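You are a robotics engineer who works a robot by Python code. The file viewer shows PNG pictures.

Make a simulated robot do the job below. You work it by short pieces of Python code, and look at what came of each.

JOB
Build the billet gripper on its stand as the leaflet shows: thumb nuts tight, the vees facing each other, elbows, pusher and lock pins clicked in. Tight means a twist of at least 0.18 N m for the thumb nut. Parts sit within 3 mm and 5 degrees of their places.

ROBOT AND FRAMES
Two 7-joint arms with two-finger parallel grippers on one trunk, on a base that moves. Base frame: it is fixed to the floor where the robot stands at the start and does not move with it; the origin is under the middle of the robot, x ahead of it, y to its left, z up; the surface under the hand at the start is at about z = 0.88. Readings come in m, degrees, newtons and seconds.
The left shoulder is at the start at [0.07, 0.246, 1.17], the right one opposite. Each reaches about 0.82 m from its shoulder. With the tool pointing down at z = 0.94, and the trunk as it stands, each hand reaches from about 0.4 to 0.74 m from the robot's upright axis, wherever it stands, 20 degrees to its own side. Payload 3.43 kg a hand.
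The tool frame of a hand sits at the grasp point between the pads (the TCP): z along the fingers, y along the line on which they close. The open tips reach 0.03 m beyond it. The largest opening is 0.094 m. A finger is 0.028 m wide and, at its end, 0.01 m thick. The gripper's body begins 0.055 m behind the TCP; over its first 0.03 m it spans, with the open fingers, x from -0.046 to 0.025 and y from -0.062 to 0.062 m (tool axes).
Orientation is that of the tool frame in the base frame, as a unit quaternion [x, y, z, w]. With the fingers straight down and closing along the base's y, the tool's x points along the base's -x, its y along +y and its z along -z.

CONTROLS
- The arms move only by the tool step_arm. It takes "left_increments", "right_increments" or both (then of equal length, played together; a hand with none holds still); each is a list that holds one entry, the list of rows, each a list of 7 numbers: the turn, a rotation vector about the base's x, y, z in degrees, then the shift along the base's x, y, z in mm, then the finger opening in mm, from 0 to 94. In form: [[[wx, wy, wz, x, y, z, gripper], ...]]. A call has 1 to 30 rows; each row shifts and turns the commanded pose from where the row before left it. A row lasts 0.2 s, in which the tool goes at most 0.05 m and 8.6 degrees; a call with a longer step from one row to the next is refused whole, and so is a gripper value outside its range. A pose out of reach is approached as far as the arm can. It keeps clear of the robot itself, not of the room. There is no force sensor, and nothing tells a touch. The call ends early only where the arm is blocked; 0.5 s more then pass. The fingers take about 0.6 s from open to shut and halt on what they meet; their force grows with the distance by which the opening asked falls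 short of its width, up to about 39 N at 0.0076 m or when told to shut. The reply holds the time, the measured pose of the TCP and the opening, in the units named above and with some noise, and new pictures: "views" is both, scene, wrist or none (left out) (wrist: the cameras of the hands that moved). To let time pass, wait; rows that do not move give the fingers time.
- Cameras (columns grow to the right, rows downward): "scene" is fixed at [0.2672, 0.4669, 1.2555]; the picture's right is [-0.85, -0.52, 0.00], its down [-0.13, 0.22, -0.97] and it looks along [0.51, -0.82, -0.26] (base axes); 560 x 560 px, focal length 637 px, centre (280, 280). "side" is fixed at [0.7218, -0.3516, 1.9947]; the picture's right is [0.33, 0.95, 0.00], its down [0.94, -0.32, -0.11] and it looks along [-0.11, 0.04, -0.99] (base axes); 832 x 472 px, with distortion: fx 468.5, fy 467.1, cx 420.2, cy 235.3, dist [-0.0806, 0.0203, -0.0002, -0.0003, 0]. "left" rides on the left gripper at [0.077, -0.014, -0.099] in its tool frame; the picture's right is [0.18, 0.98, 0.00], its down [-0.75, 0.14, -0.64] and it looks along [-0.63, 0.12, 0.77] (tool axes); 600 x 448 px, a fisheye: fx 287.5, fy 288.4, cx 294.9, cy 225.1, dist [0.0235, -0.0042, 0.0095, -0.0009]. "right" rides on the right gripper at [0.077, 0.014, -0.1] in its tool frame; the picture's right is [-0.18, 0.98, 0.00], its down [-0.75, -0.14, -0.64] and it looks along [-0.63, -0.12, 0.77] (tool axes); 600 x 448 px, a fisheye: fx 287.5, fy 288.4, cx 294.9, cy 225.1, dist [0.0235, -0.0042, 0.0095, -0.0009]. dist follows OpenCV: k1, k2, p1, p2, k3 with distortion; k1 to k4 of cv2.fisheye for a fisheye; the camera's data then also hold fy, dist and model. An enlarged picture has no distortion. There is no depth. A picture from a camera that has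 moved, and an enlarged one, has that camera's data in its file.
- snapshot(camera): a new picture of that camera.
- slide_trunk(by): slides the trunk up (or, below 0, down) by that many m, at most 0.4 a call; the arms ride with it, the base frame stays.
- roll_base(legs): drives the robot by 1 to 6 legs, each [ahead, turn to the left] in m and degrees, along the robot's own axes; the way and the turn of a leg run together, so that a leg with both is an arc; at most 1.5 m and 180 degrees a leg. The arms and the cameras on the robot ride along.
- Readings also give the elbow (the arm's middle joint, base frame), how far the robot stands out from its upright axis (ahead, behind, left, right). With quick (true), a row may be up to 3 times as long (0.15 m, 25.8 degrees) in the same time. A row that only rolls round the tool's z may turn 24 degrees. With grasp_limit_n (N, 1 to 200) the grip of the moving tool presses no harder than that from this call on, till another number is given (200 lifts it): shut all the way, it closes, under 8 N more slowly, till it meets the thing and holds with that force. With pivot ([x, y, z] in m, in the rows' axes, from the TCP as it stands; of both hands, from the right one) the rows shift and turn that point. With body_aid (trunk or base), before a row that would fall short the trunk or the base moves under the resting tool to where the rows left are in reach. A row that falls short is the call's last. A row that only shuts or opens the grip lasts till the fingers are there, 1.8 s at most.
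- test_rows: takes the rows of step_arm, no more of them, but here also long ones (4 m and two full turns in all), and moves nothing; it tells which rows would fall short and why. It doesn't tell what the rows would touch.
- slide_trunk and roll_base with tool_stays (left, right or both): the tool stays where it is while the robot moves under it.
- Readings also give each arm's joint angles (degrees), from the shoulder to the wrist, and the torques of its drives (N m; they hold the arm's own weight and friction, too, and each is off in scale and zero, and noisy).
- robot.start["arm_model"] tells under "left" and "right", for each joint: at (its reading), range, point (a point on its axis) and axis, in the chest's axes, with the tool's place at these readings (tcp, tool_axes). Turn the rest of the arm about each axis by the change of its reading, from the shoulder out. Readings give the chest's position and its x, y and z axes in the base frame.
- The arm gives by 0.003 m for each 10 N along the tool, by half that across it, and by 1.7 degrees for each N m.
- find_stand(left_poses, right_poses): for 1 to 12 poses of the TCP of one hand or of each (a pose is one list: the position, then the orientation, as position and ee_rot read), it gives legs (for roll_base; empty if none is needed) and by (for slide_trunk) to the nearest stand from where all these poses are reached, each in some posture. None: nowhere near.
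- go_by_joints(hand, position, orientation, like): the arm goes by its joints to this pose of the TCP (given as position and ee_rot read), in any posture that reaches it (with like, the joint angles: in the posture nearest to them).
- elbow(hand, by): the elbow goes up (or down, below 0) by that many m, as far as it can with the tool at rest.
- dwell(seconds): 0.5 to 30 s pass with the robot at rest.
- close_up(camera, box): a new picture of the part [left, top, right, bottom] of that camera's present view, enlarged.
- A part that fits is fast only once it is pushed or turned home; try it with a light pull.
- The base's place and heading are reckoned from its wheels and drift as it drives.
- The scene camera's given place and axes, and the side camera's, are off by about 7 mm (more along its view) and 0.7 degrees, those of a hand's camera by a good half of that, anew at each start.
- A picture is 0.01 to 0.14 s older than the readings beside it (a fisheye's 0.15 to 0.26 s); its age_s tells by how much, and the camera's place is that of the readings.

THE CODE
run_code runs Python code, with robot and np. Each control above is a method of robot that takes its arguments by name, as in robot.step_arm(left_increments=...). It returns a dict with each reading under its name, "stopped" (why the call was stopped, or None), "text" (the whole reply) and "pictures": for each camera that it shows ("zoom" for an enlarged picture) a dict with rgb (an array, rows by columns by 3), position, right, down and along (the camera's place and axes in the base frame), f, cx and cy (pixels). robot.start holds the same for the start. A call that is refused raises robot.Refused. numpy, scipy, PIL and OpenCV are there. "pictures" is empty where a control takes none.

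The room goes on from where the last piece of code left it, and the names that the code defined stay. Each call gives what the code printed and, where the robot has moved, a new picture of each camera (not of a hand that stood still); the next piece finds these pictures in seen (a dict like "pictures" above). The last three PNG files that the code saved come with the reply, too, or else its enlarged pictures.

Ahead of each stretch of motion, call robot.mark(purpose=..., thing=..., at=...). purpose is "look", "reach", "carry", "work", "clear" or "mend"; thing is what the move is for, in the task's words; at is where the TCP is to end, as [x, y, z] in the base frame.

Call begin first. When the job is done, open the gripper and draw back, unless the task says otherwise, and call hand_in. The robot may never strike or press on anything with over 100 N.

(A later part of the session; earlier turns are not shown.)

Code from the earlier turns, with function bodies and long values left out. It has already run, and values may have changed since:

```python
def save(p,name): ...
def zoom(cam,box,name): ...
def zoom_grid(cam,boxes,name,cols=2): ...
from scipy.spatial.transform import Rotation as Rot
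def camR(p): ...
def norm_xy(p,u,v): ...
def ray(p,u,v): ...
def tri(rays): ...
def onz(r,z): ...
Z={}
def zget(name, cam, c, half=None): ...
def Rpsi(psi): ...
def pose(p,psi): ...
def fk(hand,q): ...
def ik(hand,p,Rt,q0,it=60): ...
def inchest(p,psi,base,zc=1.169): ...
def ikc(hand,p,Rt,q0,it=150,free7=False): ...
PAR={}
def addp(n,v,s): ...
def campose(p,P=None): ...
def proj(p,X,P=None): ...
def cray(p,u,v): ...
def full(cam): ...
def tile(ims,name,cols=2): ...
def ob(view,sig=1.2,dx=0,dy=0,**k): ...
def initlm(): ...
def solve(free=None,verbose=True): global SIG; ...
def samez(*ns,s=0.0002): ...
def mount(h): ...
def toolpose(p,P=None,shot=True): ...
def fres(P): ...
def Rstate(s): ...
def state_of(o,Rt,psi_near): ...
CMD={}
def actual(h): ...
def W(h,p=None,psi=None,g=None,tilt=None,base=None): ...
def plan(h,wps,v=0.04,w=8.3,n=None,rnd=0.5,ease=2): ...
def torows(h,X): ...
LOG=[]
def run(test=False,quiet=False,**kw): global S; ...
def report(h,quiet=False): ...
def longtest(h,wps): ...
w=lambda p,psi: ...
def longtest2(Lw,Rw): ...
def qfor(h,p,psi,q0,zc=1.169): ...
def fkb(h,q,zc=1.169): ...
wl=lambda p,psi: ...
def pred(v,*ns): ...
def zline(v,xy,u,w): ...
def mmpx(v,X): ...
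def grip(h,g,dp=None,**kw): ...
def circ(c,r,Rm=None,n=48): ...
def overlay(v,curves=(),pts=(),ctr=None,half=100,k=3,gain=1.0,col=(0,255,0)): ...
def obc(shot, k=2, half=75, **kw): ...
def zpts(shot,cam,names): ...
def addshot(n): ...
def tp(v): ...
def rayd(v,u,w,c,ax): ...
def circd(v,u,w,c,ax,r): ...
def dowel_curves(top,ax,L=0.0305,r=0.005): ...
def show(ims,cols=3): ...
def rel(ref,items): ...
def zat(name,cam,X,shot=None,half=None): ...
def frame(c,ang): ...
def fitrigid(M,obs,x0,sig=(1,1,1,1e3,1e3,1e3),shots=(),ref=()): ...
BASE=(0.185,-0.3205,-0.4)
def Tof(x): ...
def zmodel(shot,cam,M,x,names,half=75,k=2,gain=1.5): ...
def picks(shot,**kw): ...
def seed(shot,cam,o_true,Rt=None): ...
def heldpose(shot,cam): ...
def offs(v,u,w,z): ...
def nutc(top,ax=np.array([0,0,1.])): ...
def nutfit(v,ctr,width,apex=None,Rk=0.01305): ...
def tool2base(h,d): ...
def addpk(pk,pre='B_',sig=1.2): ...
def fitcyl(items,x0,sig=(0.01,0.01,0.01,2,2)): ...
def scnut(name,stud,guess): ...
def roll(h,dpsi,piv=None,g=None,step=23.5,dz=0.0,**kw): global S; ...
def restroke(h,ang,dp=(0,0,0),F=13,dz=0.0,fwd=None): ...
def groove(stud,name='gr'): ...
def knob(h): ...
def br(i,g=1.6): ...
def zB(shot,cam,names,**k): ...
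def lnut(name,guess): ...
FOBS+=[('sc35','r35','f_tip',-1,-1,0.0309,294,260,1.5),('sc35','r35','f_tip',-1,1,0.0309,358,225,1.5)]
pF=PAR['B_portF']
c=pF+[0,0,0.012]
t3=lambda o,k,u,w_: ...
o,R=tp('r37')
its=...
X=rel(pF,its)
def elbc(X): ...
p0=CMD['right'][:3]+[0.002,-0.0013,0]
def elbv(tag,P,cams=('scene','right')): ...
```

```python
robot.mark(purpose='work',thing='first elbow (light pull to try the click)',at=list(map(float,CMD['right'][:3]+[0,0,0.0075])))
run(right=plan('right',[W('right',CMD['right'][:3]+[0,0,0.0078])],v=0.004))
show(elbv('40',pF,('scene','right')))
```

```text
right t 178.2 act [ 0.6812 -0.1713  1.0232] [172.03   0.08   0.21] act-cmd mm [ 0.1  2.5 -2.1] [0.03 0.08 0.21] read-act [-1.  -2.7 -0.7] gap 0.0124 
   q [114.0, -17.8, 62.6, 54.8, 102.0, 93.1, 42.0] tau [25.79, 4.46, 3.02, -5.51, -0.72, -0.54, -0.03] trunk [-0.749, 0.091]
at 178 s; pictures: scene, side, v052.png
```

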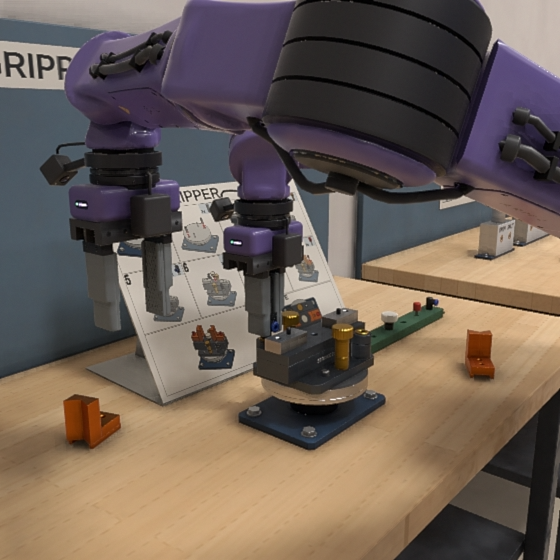

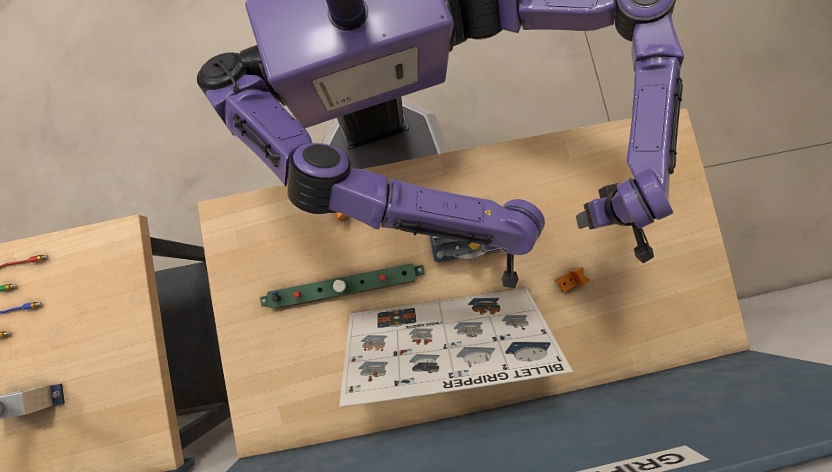

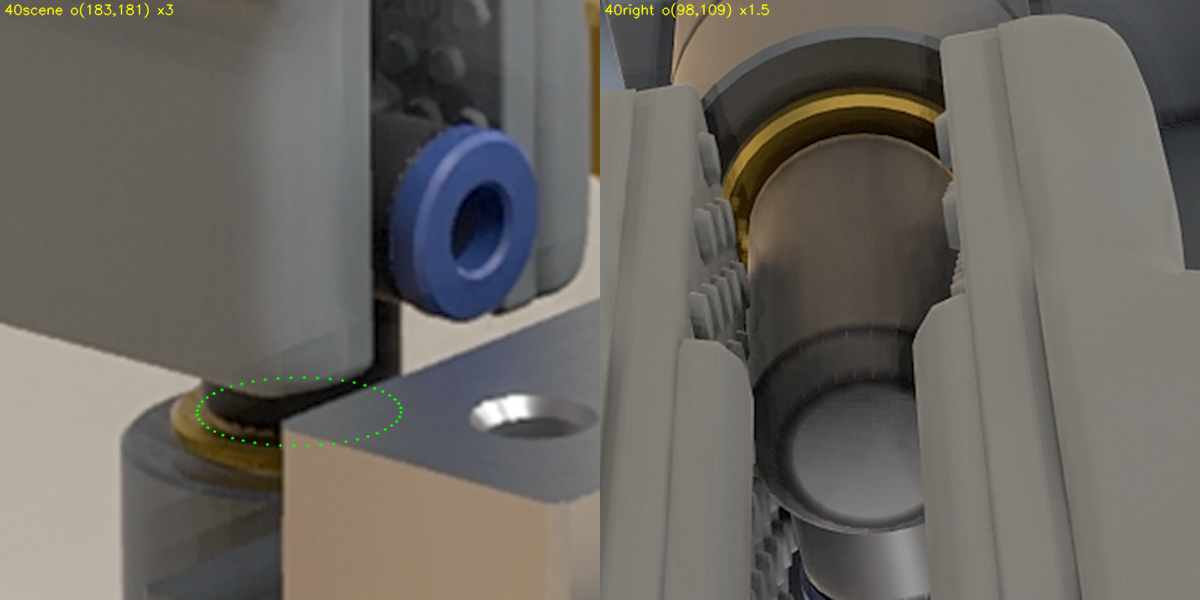

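```python
def force(h,l,l0,zoff=0.045):
    x,Rm,pts=fkb(h,l['q']); _,_,_,axs=fk(h,l['q']); axs=Rot.from_euler('z',BASE[2],degrees=True).apply(axs)
    c=x+Rm[:,2]*zoff; J=np.cross(axs,c-pts); dt=l['tau']-l0['tau']; wgt=1/np.array([0.7,0.5,0.35,0.5,0.08,0.08,0.05])
    F=np.linalg.lstsq(J*wgt[:,None],dt*wgt,rcond=None)[0]; return F.round(1)   # force of the hand on the part
RL=[l for l in LOG if l['h']=='right']
for l in RL[-3:]: print(l['t'],force('right',l,RL[-4]))
```

```text
176.2 [ 2.9  0.4 -7.3]
177.1 [  2.3   0.1 -15.6]
178.2 [ 2.9 -0.6  1.8]
at 178 s; pictures: none, as the robot has not moved
```

```python
run(right=plan('right',[W('right',CMD['right'][:3]+[-0.0005,0,0.0022])],v=0.003))
print(force('right',LOG[-1],RL[-4]))
show(elbv('41',pF,('scene','right')))
```

```text
right t 178.7 act [ 0.6816 -0.1728  1.0221] [172.01  -0.05   0.32] act-cmd mm [ 1.1  1.  -5.4] [ 0.01 -0.05  0.32] read-act [-1.4 -1.2  0.4] gap 0.0124 
   q [114.0, -17.8, 62.6, 54.8, 102.0, 93.2, 42.0] tau [29.33, 5.25, 3.84, -6.79, -0.7, -0.67, -0.04] trunk [-0.749, 0.091]
[ 3.3 -0.1  7.4]
at 179 s; pictures: scene, side, v053.png
```

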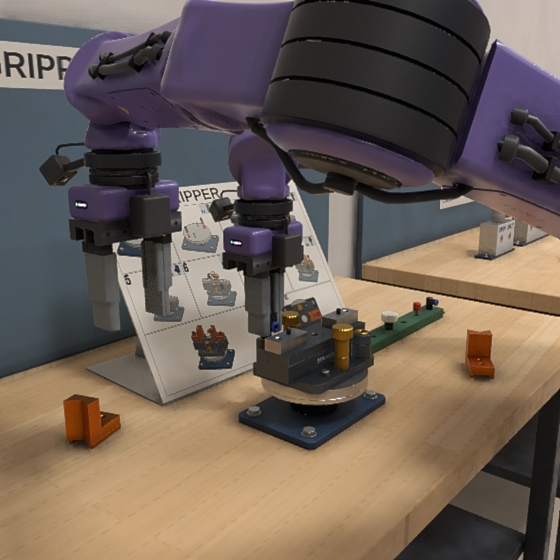

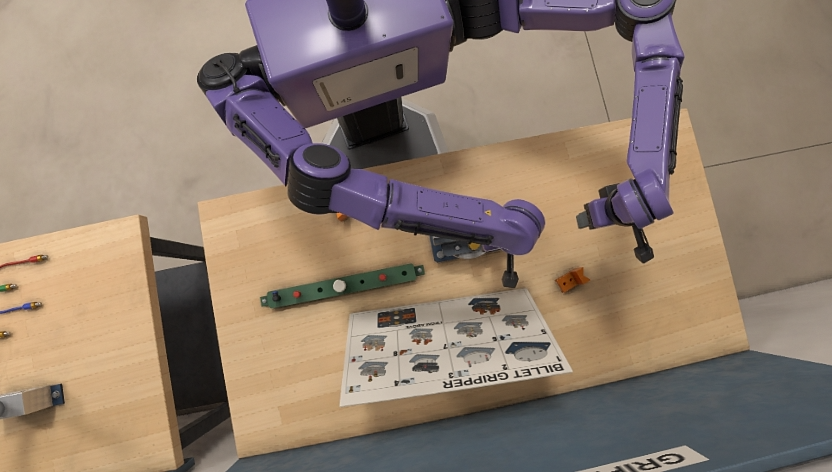

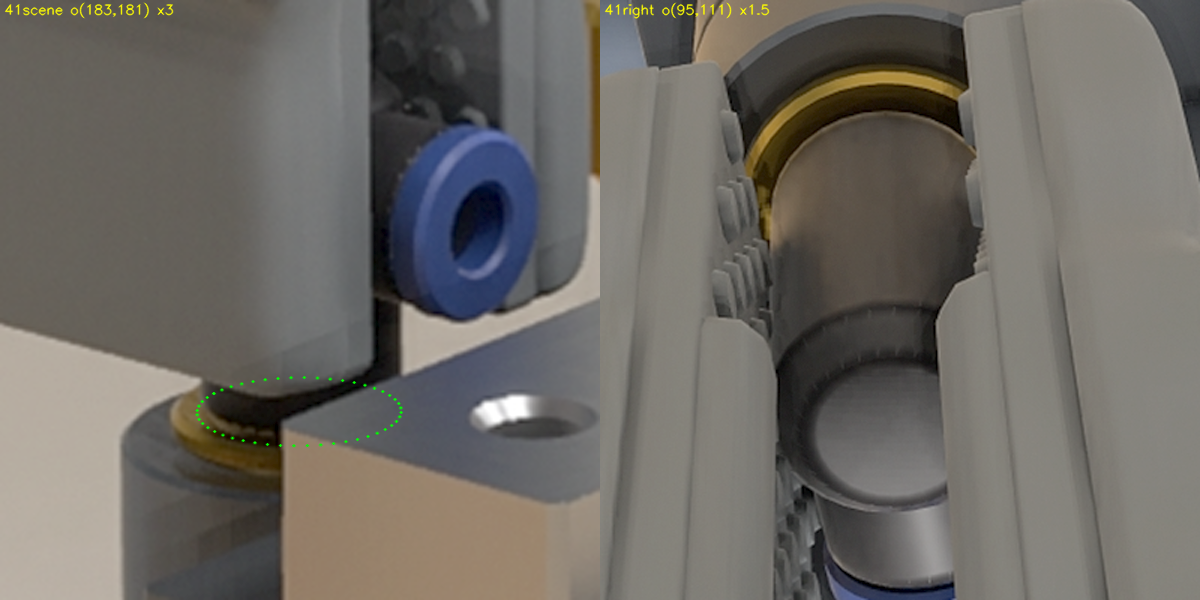

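```python
p0=CMD['right'][:3].copy()
robot.mark(purpose='clear',thing='first elbow',at=list(map(float,p0+[0,0,0.04])))
run(right=np.array([W('right',g=26)]),quiet=True)
he=np.r_[PAR['elb2'][:2]+[-0.0015,0.0005],0.963]
robot.mark(purpose='reach',thing='second elbow',at=[float(he[0]),float(he[1]),0.934])
run(right=plan('right',[W('right',[p0[0],p0[1],1.068]),W('right',[0.66,-0.36,1.06],g=30),W('right',[he[0],he[1],1.0],172,30),W('right',he,172,30)],v=0.043,rnd=0.4))
seed('R42','right',CMD['right'][:3]+[0.0015,-0.001,-0.001])
zat('r42','right',PAR['elb2'],'R42'); zat('sc42','scene',PAR['elb2']); zat('sc42b','scene',pF+[0,0,0.01])
show([overlay('r42',[circ(PAR['elb2'],0.005)],k=1,gain=1.5),overlay('sc42',k=1),overlay('sc42b',k=1,gain=1.4)])
show(zB('R42','right',['elb2','pin2','pusher','screwR'],half=150,k=1),4)
```

```text
right t 183.1 act [ 0.6415 -0.6801  0.9601] [172.07  -0.01   0.  ] act-cmd mm [ 3.7  0.5 -2.9] [ 0.07 -0.01  0.  ] read-act [-1.5 -0.8  1.1] gap 0.0305 
   q [142.4, 65.0, 26.0, 111.6, 80.0, 83.1, 16.2] tau [15.96, -5.48, 5.71, -1.32, 0.08, -0.16, 0.06] trunk [-0.749, 0.091]
at 183 s; pictures: scene, right, side, v054.png, v055.png
```

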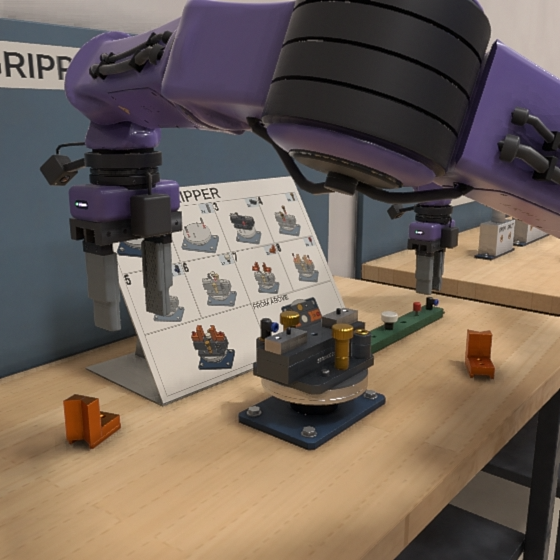

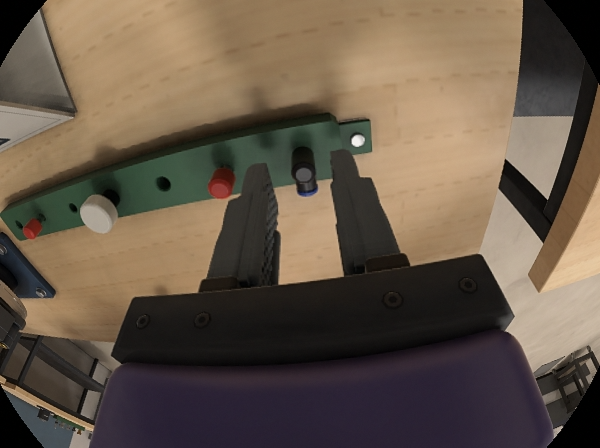

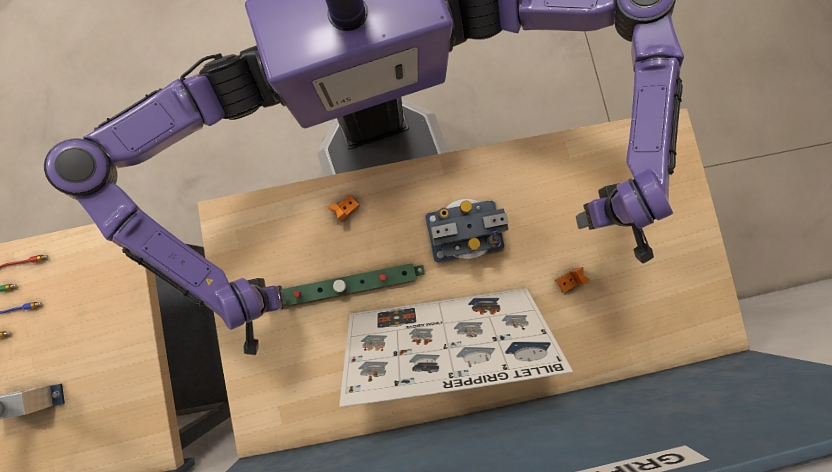

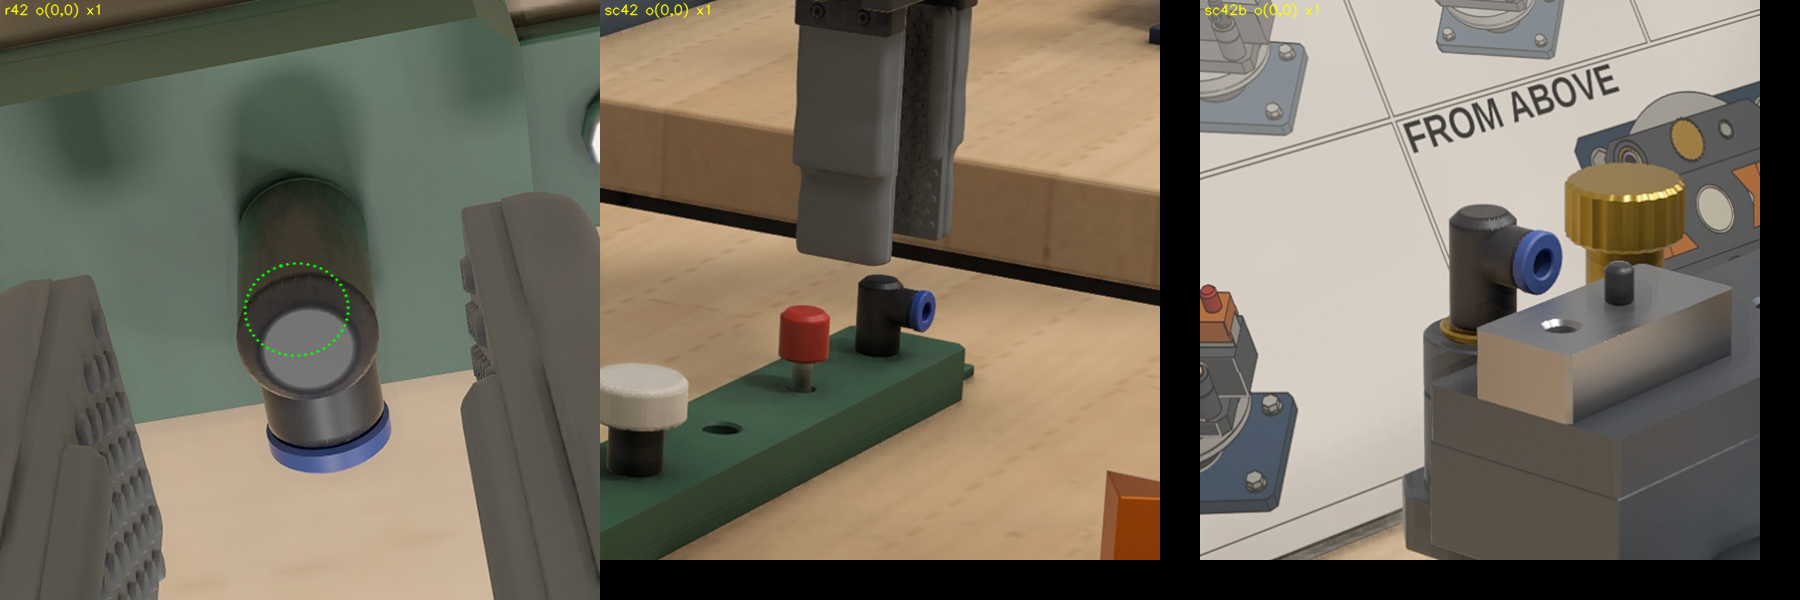

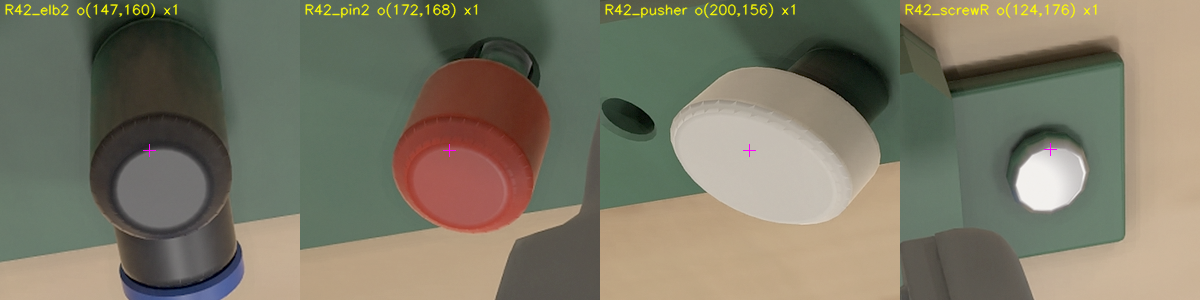

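```python
addpk(picks('R42',elb2=(162,188),pin2=(160,188),pusher=(155,168),screwR=(151,178)))
FOBS+=[('sc42','r42','f_tip',-1,-1,0.0305,290,262,2),('sc42','r42','f_tip',-1,1,0.0305,337,239,2)]
solve(free=['R42'],verbose=False); print(fres(PAR)[-2:].round(1))
o,R=tp('r42'); print('true-cmd',((o-CMD['right'][:3])*1000).round(1))
d=offs('r42',309,349,PAR['elb2'][2])+tool2base('right',[0,0.4,0])
tgt=CMD['right'][:3]+d+[0,0,0.9335-o[2]]
run(right=plan('right',[W('right',np.r_[tgt[:2],tgt[2]+0.018],g=26),W('right',tgt,g=24)],v=0.012),quiet=True)
l0=LOG[-1]; grip('right',0); print(force('right',LOG[-1],l0,0.025))
seed('R43','right',np.r_[PAR['elb2'][:2],0.9335]); zat('r43','right',PAR['elb2'],'R43')
pN=PAR['B_portN']; hov=np.r_[pN[:2]+[0.0015,0],1.042]
p0=CMD['right'][:3].copy()
robot.mark(purpose='carry',thing='second elbow',at=[float(hov[0]),float(hov[1]),1.022])
X=plan('right',[W('right',p0+[0,0,0.03]),W('right',[p0[0],p0[1]+0.05,1.03]),W('right',[hov[0],-0.36,1.072]),W('right',[hov[0],hov[1],1.072]),W('right',hov)],v=0.04,rnd=0.4)
run(right=X)
seed('R44','right',CMD['right'][:3]+[0,0,-0.002])
c=pN+[0,0,0.01]
zat('r44','right',c,'R44'); zat('l44','left',c,'L37'); zat('sc44','scene',c)
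show([overlay('r44',k=1,gain=1.5),overlay('l44',ctr=c,half=100,k=3,gain=1.5),overlay('sc44',ctr=c,half=100,k=3,gain=1.5)],3)
```

```text
[[-0.4  0. ]
 [-0.3  0.7]]
r42 tool [ 0.6427 -0.6815  0.9605] [172.2   -0.23   0.12] vs camera reading mm [ 1.2 -1.4  0.4]
true-cmd [ 4.9 -1.  -2.5]
r42 offset base mm [-3.6  0.4  0. ] tool [-3.6  0.1  0. ] tool z 0.9605 mm/px 0.0977
right t 185.5 act [ 0.6368 -0.6813  0.9327] [171.99  -0.06   0.13] act-cmd mm [ 2.7 -0.9 -3.3] [-0.01 -0.06  0.13] read-act [0.1 0.8 1.3] gap 0.0123 
   q [138.8, 65.5, 25.6, 112.1, 78.7, 79.0, 18.7] tau [16.58, -5.23, 5.87, -1.28, -0.06, -0.05, 0.02] trunk [-0.749, 0.091]
[-0.3 -0.9  1.3]
right t 189.2 act [ 0.5928 -0.2584  1.0367] [171.97   0.06   0.14] act-cmd mm [ 3.9 -1.2 -5.3] [-0.03  0.06  0.14] read-act [-1.9 -1.5  1.8] gap 0.0123 
   q [126.1, 4.4, 65.8, 96.9, 102.6, 81.9, 61.7] tau [19.69, 3.28, 4.44, -3.6, -0.02, -0.12, 0.12] trunk [-0.749, 0.091]
at 189 s; pictures: scene, right, side, v056.png
```

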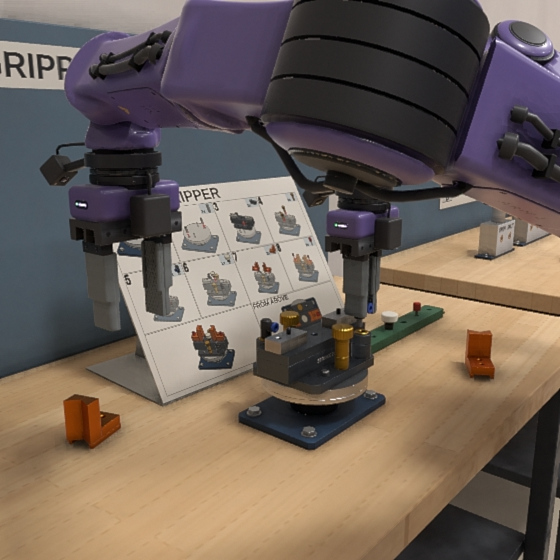

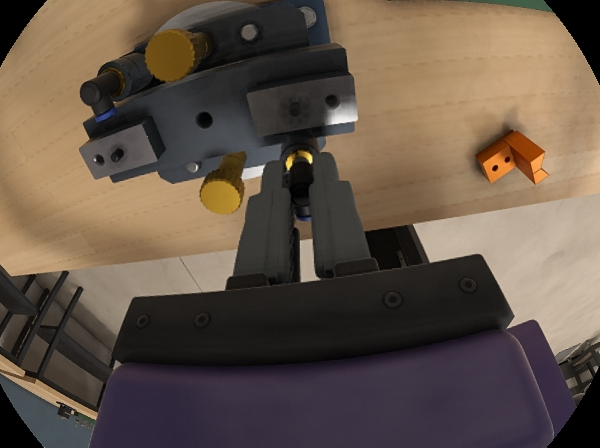

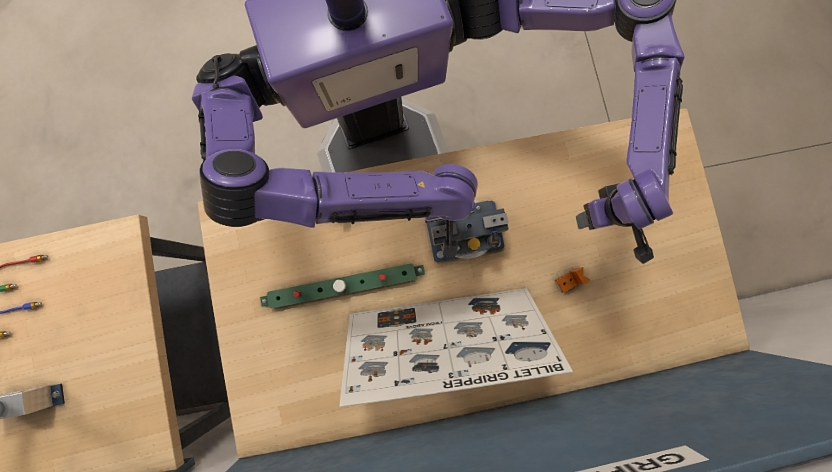

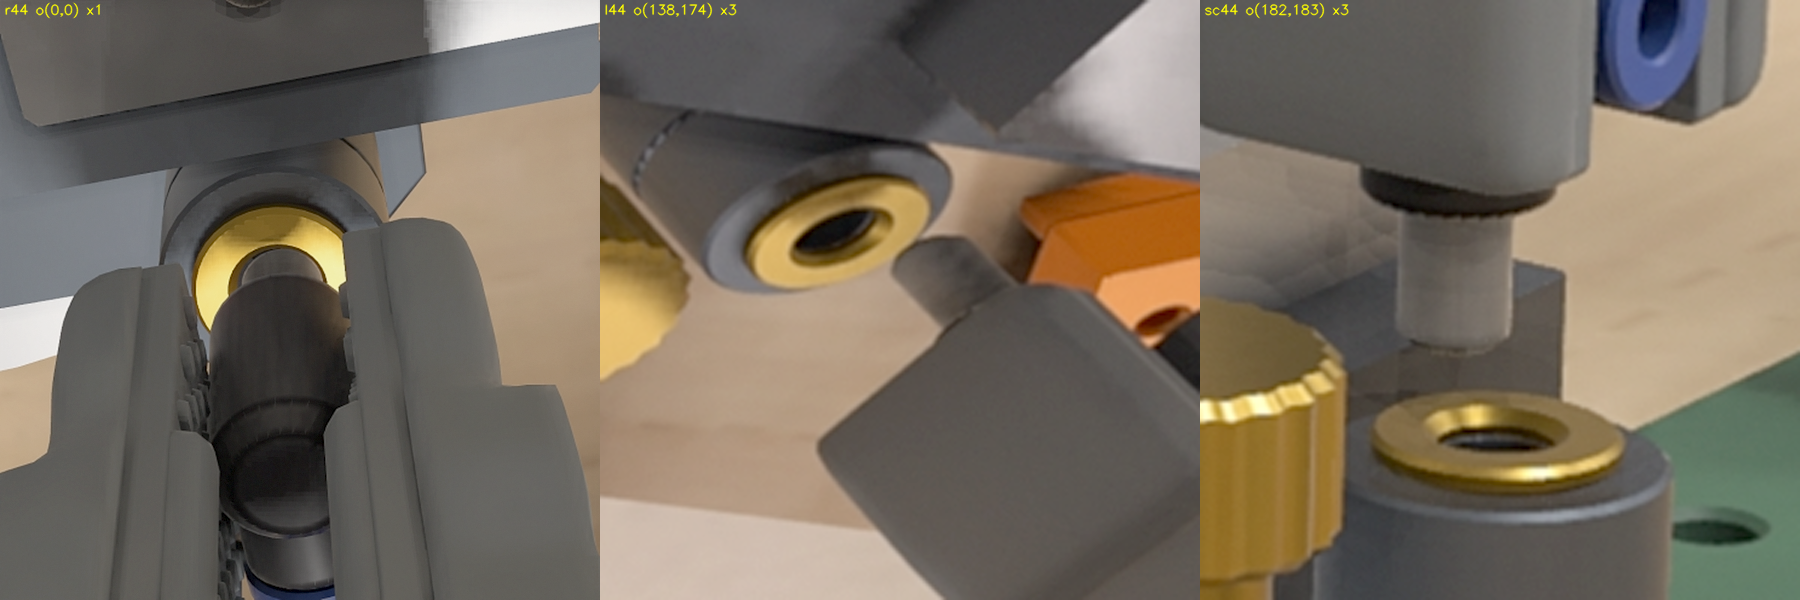

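```python
its=[('sc44',t3((182,183),3,298,434),t3((182,183),3,253,340)),('r44',(281,292),(282,286)),('l44',t3((138,174),3,239,231),t3((138,174),3,325,259))]
for i,j in ((0,1),(0,2),(1,2)): X=rel(pN,[its[i],its[j]])
X=rel(pN,its)
```

```text
rel mm [ 3.9 -1.   6.1] miss [0.26 0.26]
rel mm [ 3.9 -1.4  6.7] miss [0.9 0.9]
rel mm [ 4.3 -1.3  7.8] miss [0.18 0.18]
rel mm [ 4.  -1.3  6.8] miss [0.89 0.07 0.92]
at 189 s; pictures: none, as the robot has not moved
```

```python
l0=LOG[-1]
p0=CMD['right'][:3]+[-0.0039,0.0011,0]
run(right=plan('right',[W('right',p0+[0,0,-0.002]),W('right',p0+[0,0,-0.0218])],v=0.0045))
print(force('right',LOG[-1],l0))
show(elbv('45',pN,('scene','right')))
```

```text
right t 191.1 act [ 0.5869 -0.2558  1.0214] [171.96  -0.11  -0.01] act-cmd mm [1.9 0.3 1.2] [-0.04 -0.11 -0.01] read-act [-1.8 -1.5  0.6] gap 0.0123 
   q [124.6, 3.7, 65.3, 97.7, 101.7, 79.7, 64.1] tau [14.64, 0.99, 3.28, -1.84, 0.19, -0.09, -0.01] trunk [-0.749, 0.091]
[-1.2  1.  -8.4]
at 191 s; pictures: scene, right, side, v057.png
```

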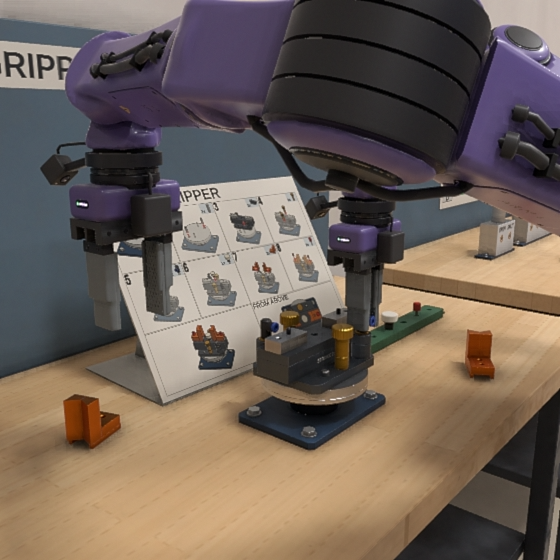

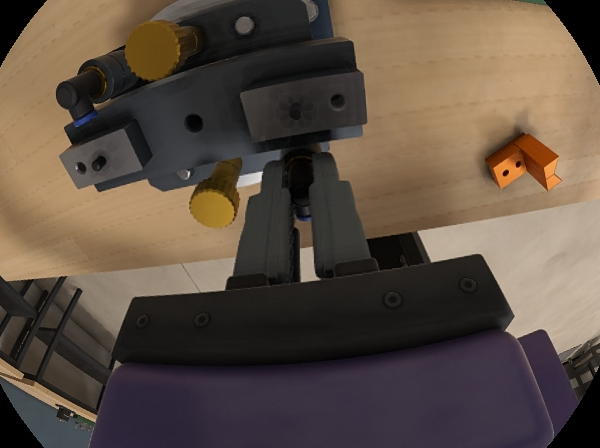

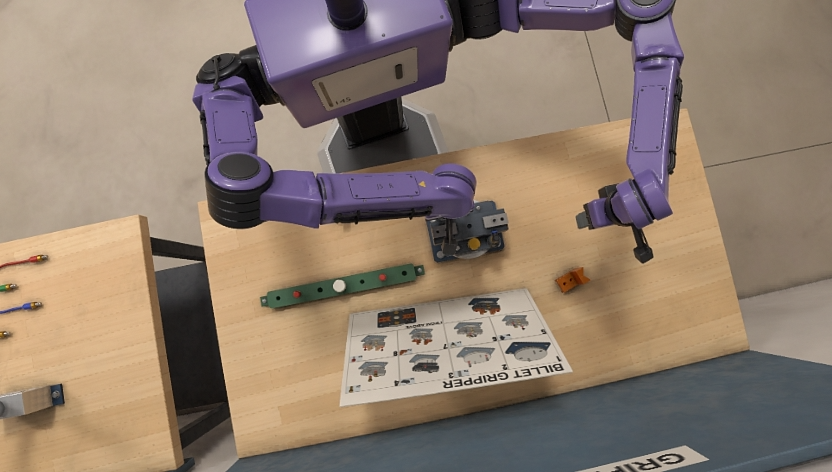

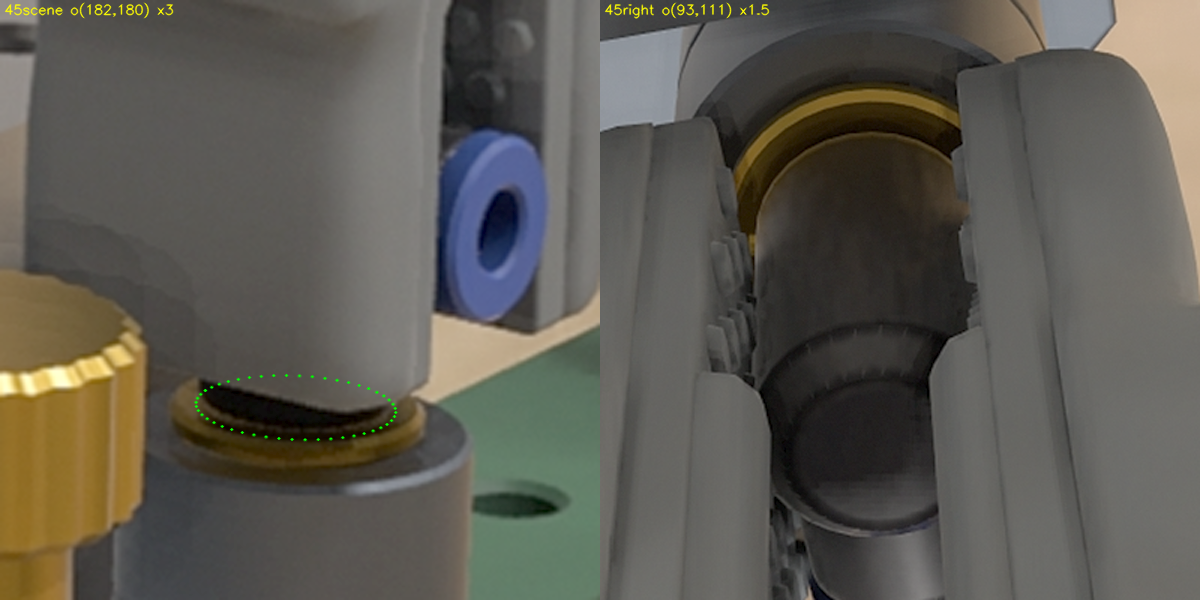

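```python
robot.mark(purpose='work',thing='second elbow (light pull to try the click)',at=list(map(float,CMD['right'][:3]+[0,0,0.008])))
run(right=plan('right',[W('right',CMD['right'][:3]+[0,0,0.0085])],v=0.004))
print(force('right',LOG[-1],l0))
show(elbv('46',pN,('scene','right')))
# pusher sizes from the stored scene picture
k=mmpx('sc34',PAR['pusher']); print('pusher knob dia',98*k,'neck dia',54*k,'knob bottom',zline('sc34',PAR['pusher'],279,318),'neck bottom',zline('sc34',PAR['pusher'],277,370),PAR['pusher'])
```

```text
right t 192.4 act [ 0.5878 -0.2564  1.0249] [172.02  -0.02  -0.13] act-cmd mm [ 2.8 -0.3 -3.8] [ 0.02 -0.02 -0.13] read-act [-1.2  0.1  0.6] gap 0.0123 
   q [125.1, 3.8, 65.6, 97.9, 101.7, 80.2, 64.0] tau [20.53, 2.34, 5.44, -3.09, 0.45, 0.04, 0.06] trunk [-0.749, 0.091]
[-2.2  0.6  1.6]
pusher knob dia 27.886098225567572 neck dia 15.365809226333152 knob bottom (np.float64(0.9127), -0.4) neck bottom (np.float64(0.8971), -0.5) [ 0.6595 -0.5324  0.9237]
at 192 s; pictures: scene, right, side, v058.png
```

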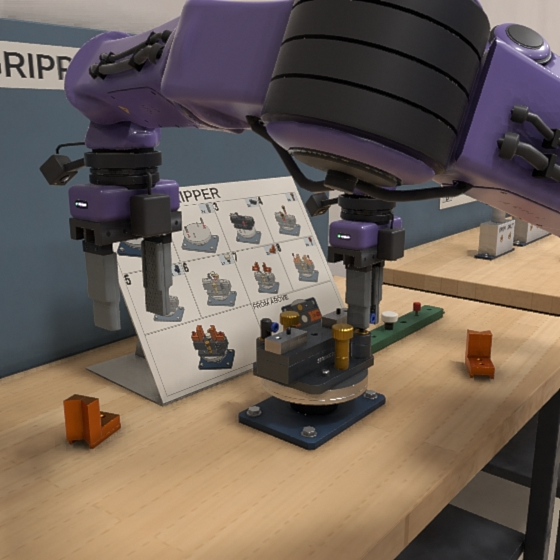

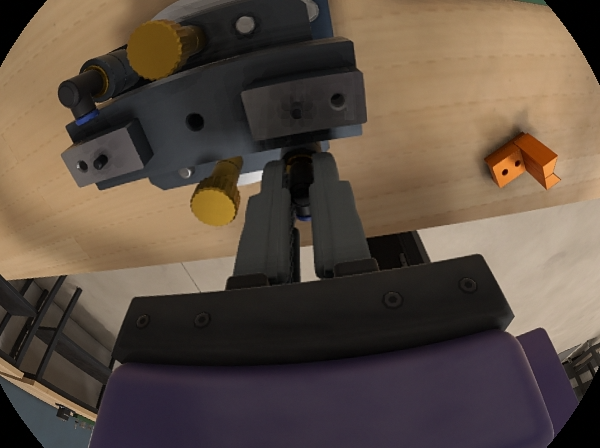

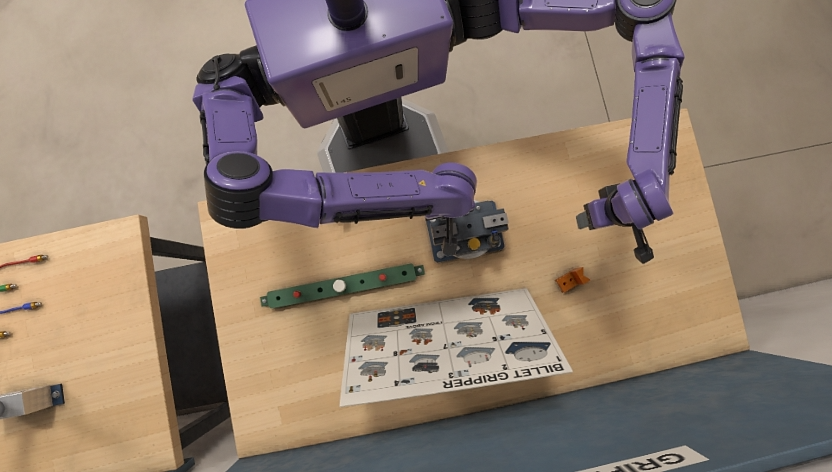

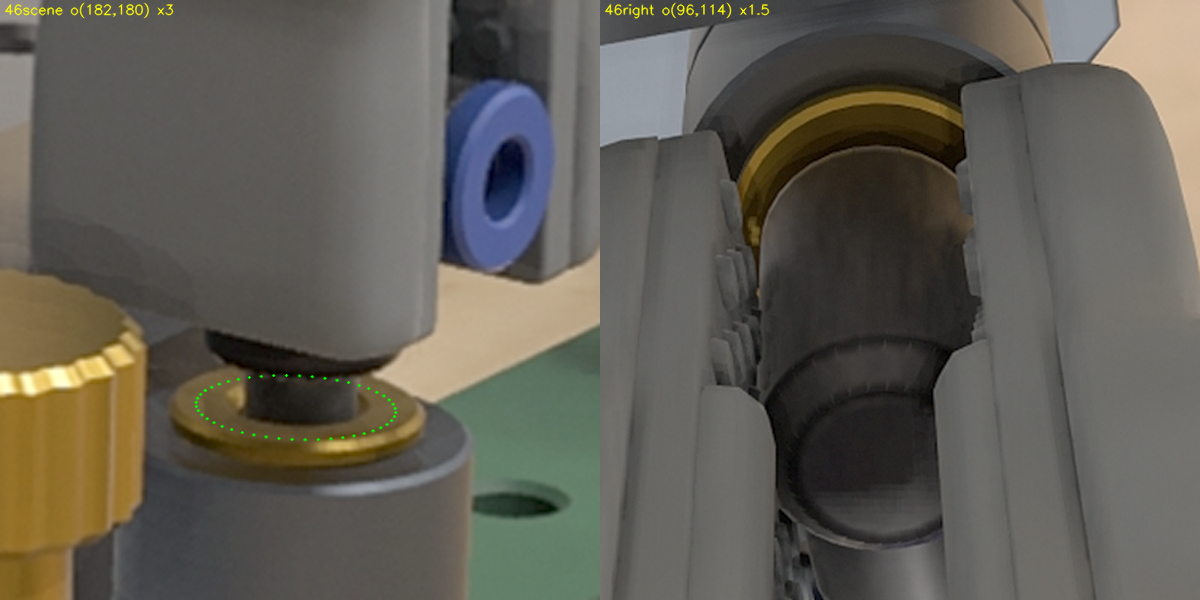

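```python
robot.mark(purpose='work',thing='second elbow (push home until it clicks)',at=list(map(float,CMD['right'][:3]+[0,0,-0.004])))
run(right=plan('right',[W('right',CMD['right'][:3]+[0.0003,0,-0.012])],v=0.004)); print(force('right',LOG[-1],l0))
ims=elbv('47',pN,('scene',))
run(right=plan('right',[W('right',CMD['right'][:3]+[0,0,0.0115])],v=0.005)); print(force('right',LOG[-1],l0))
show(ims+elbv('48',pN,('scene',)))
```

```text
right t 193.9 act [ 0.5872 -0.2571  1.0217] [171.95  -0.01  -0.11] act-cmd mm [ 1.9 -1.   5. ] [-0.05 -0.01 -0.11] read-act [-1.1  0.1 -0.8] gap 0.0123 
   q [125.5, 3.3, 64.5, 97.6, 103.0, 78.9, 63.8] tau [10.23, -0.26, 1.8, -0.34, 0.24, -0.44, 0.05] trunk [-0.749, 0.091]
[ -1.    3.  -17.4]
right t 195.2 act [ 0.5879 -0.2566  1.0242] [172.05  -0.12   0.05] act-cmd mm [ 2.6 -0.5 -4. ] [ 0.05 -0.12  0.05] read-act [-1.   0.5  0.6] gap 0.0123 
   q [125.9, 3.5, 64.8, 97.7, 103.2, 79.5, 63.5] tau [20.66, 2.77, 4.71, -3.96, 0.04, -0.17, 0.06] trunk [-0.749, 0.091]
[-0.2  0.4  0.8]
at 195 s; pictures: scene, side, v059.png
```

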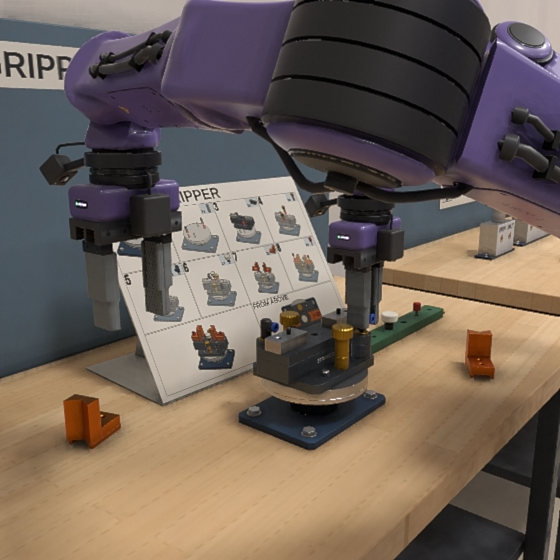

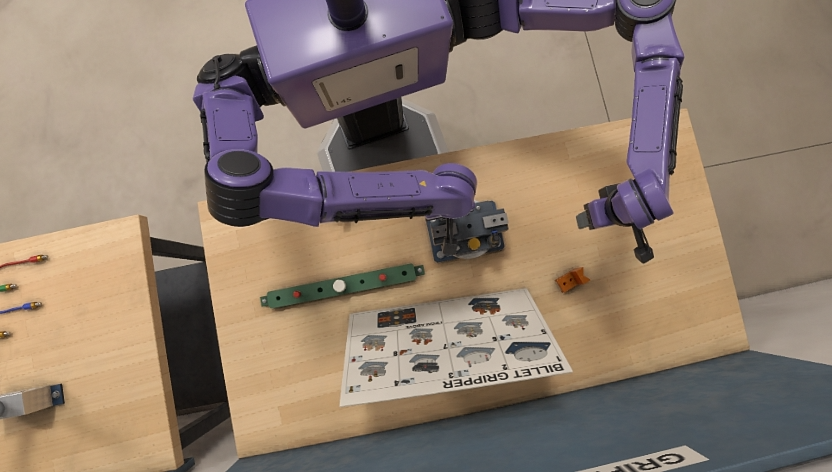

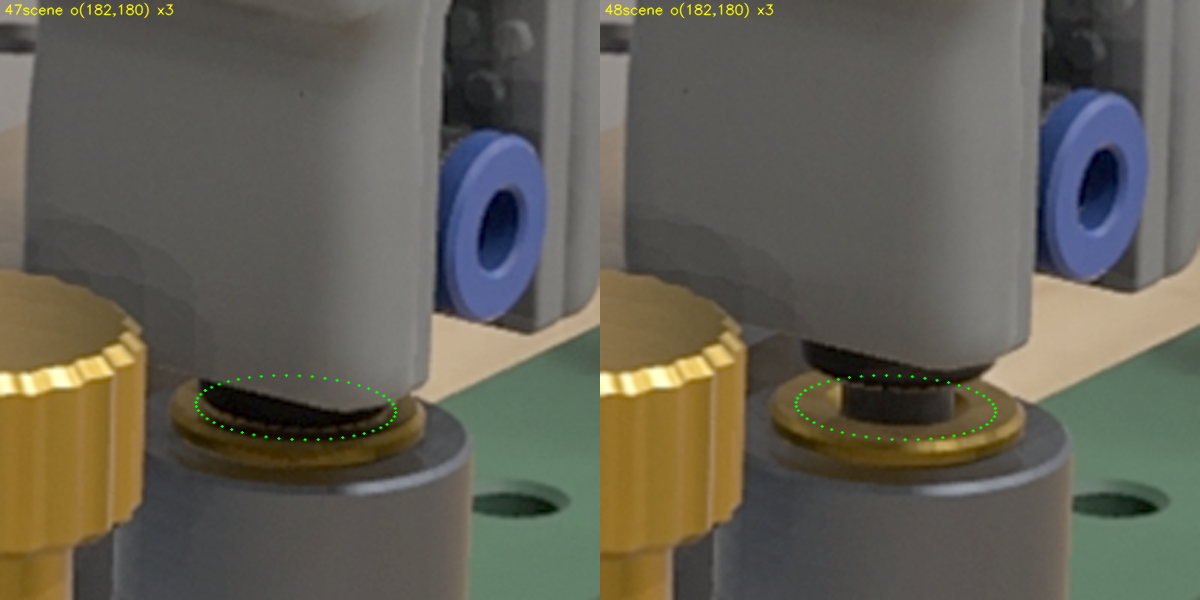

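```python
z0=CMD['right'][2]
robot.mark(purpose='work',thing='second elbow (push home, then a lighter pull)',at=list(map(float,CMD['right'][:3]+[0,0,-0.003])))
run(right=plan('right',[W('right',CMD['right'][:3]+[0,0,-0.0105])],v=0.004)); print(force('right',LOG[-1],l0))
ims=elbv('49',pN,('scene',))
run(right=plan('right',[W('right',np.r_[CMD['right'][:2],z0-0.0015])],v=0.003)); print(force('right',LOG[-1],l0))
show(ims+elbv('50',pN,('scene',)))
```

```text
right t 196.3 act [ 0.5878 -0.2568  1.0204] [172.02   0.02   0.04] act-cmd mm [ 2.4 -0.8  2.7] [0.02 0.02 0.04] read-act [-0.4 -1.   2. ] gap 0.0123 
   q [125.4, 3.5, 64.6, 97.7, 102.9, 79.0, 63.7] tau [12.91, 1.35, 2.05, -1.13, -0.17, -0.46, 0.09] trunk [-0.749, 0.091]
[  0.7   1.8 -13.2]
right t 197.4 act [ 0.5878 -0.2568  1.0204] [171.9   -0.1    0.13] act-cmd mm [ 2.4 -0.7 -6.3] [-0.1  -0.1   0.13] read-act [-0.4 -1.   2. ] gap 0.0123 
   q [125.5, 3.5, 64.7, 97.8, 102.9, 79.2, 63.9] tau [22.36, 2.66, 5.73, -4.93, -0.03, -0.18, 0.01] trunk [-0.749, 0.091]
[0.1 0.5 4.4]
at 197 s; pictures: scene, right, side, v060.png
```

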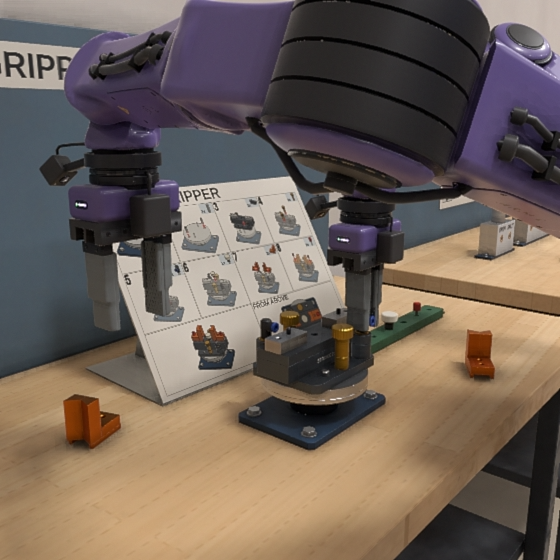

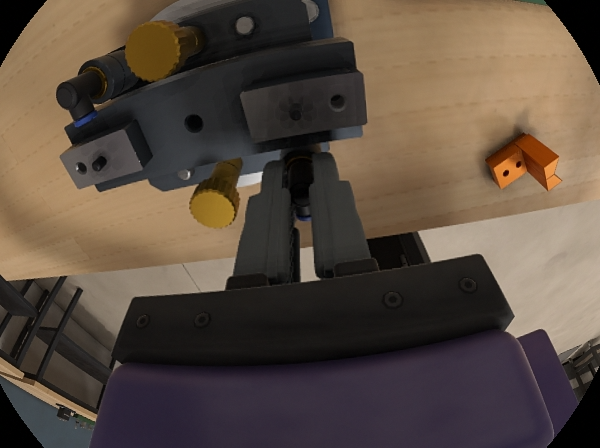

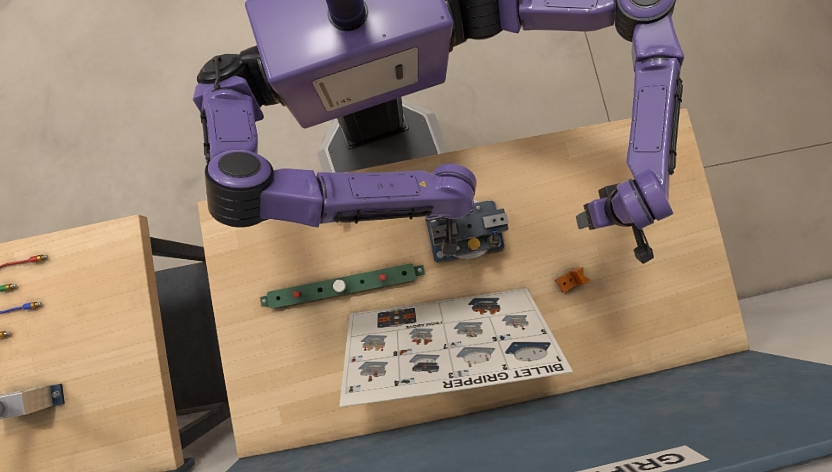

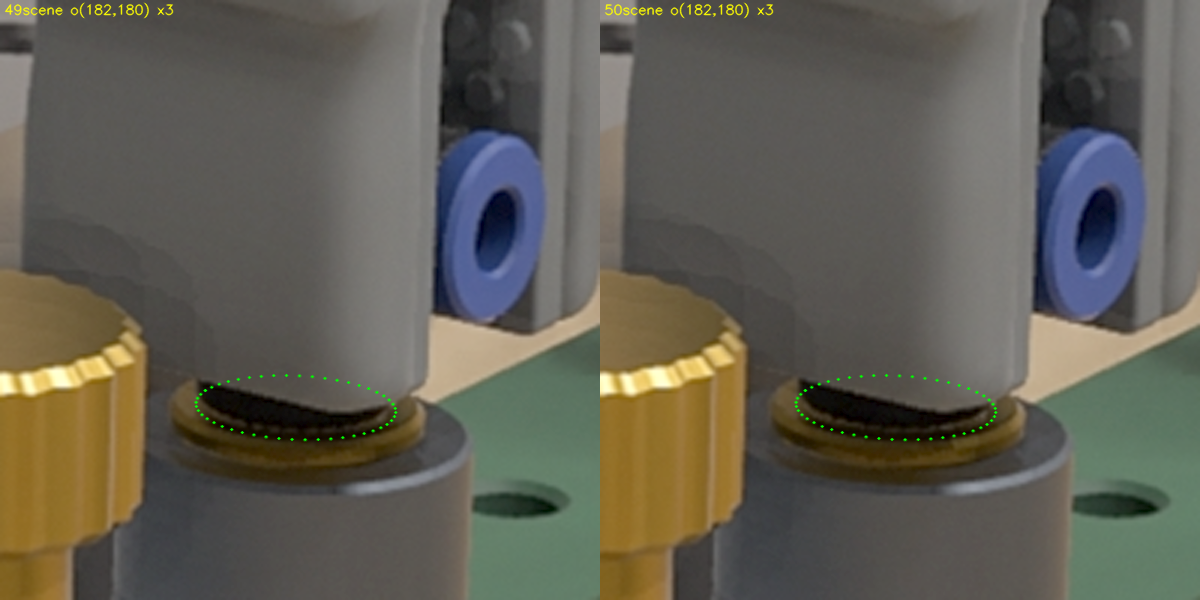

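```python
CMD['right'][:3]+=[0.0027,-0.0008,-0.0036]
p0=CMD['right'][:3].copy()
robot.mark(purpose='clear',thing='second elbow',at=list(map(float,p0+[0,0,0.04])))
run(right=np.array([W('right',p0+[0,0,-0.001],g=22),W('right',p0+[0,0,-0.001],g=26)]),quiet=True)
hp=np.r_[PAR['pusher'][:2],0.968]
robot.mark(purpose='reach',thing='pusher',at=[float(hp[0]),float(hp[1]),0.942])
run(right=plan('right',[W('right',[p0[0],p0[1],1.065]),W('right',[0.615,-0.38,1.055],g=44),W('right',[hp[0],hp[1],1.0],172,46),W('right',hp,172,46)],v=0.043,rnd=0.4))
seed('R51','right',CMD['right'][:3])
zat('r51','right',PAR['pusher'],'R51'); zat('sc51','scene',PAR['pusher']); zat('sc51b','scene',pN+[0,0,0.01])
show([overlay('r51',[circ(PAR['pusher'],0.0125)],k=1,gain=1),overlay('sc51',k=1),overlay('sc51b',k=1,gain=1.4)])
show(zB('R51','right',['pin1','pin2','screwR','screwL'],half=150,k=1),4)
```

```text
right t 201.2 act [ 0.657  -0.5305  0.9669] [172.32  -0.23   0.11] act-cmd mm [-2.5  1.9 -1.1] [ 0.32 -0.23  0.11] read-act [-0.8 -0.5  0.9] gap 0.0458 
   q [129.2, 42.7, 41.9, 111.4, 89.9, 75.7, 37.7] tau [20.32, -1.93, 5.01, -2.05, -0.05, -0.13, 0.07] trunk [-0.749, 0.091]
at 201 s; pictures: scene, right, side, v061.png, v062.png
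```

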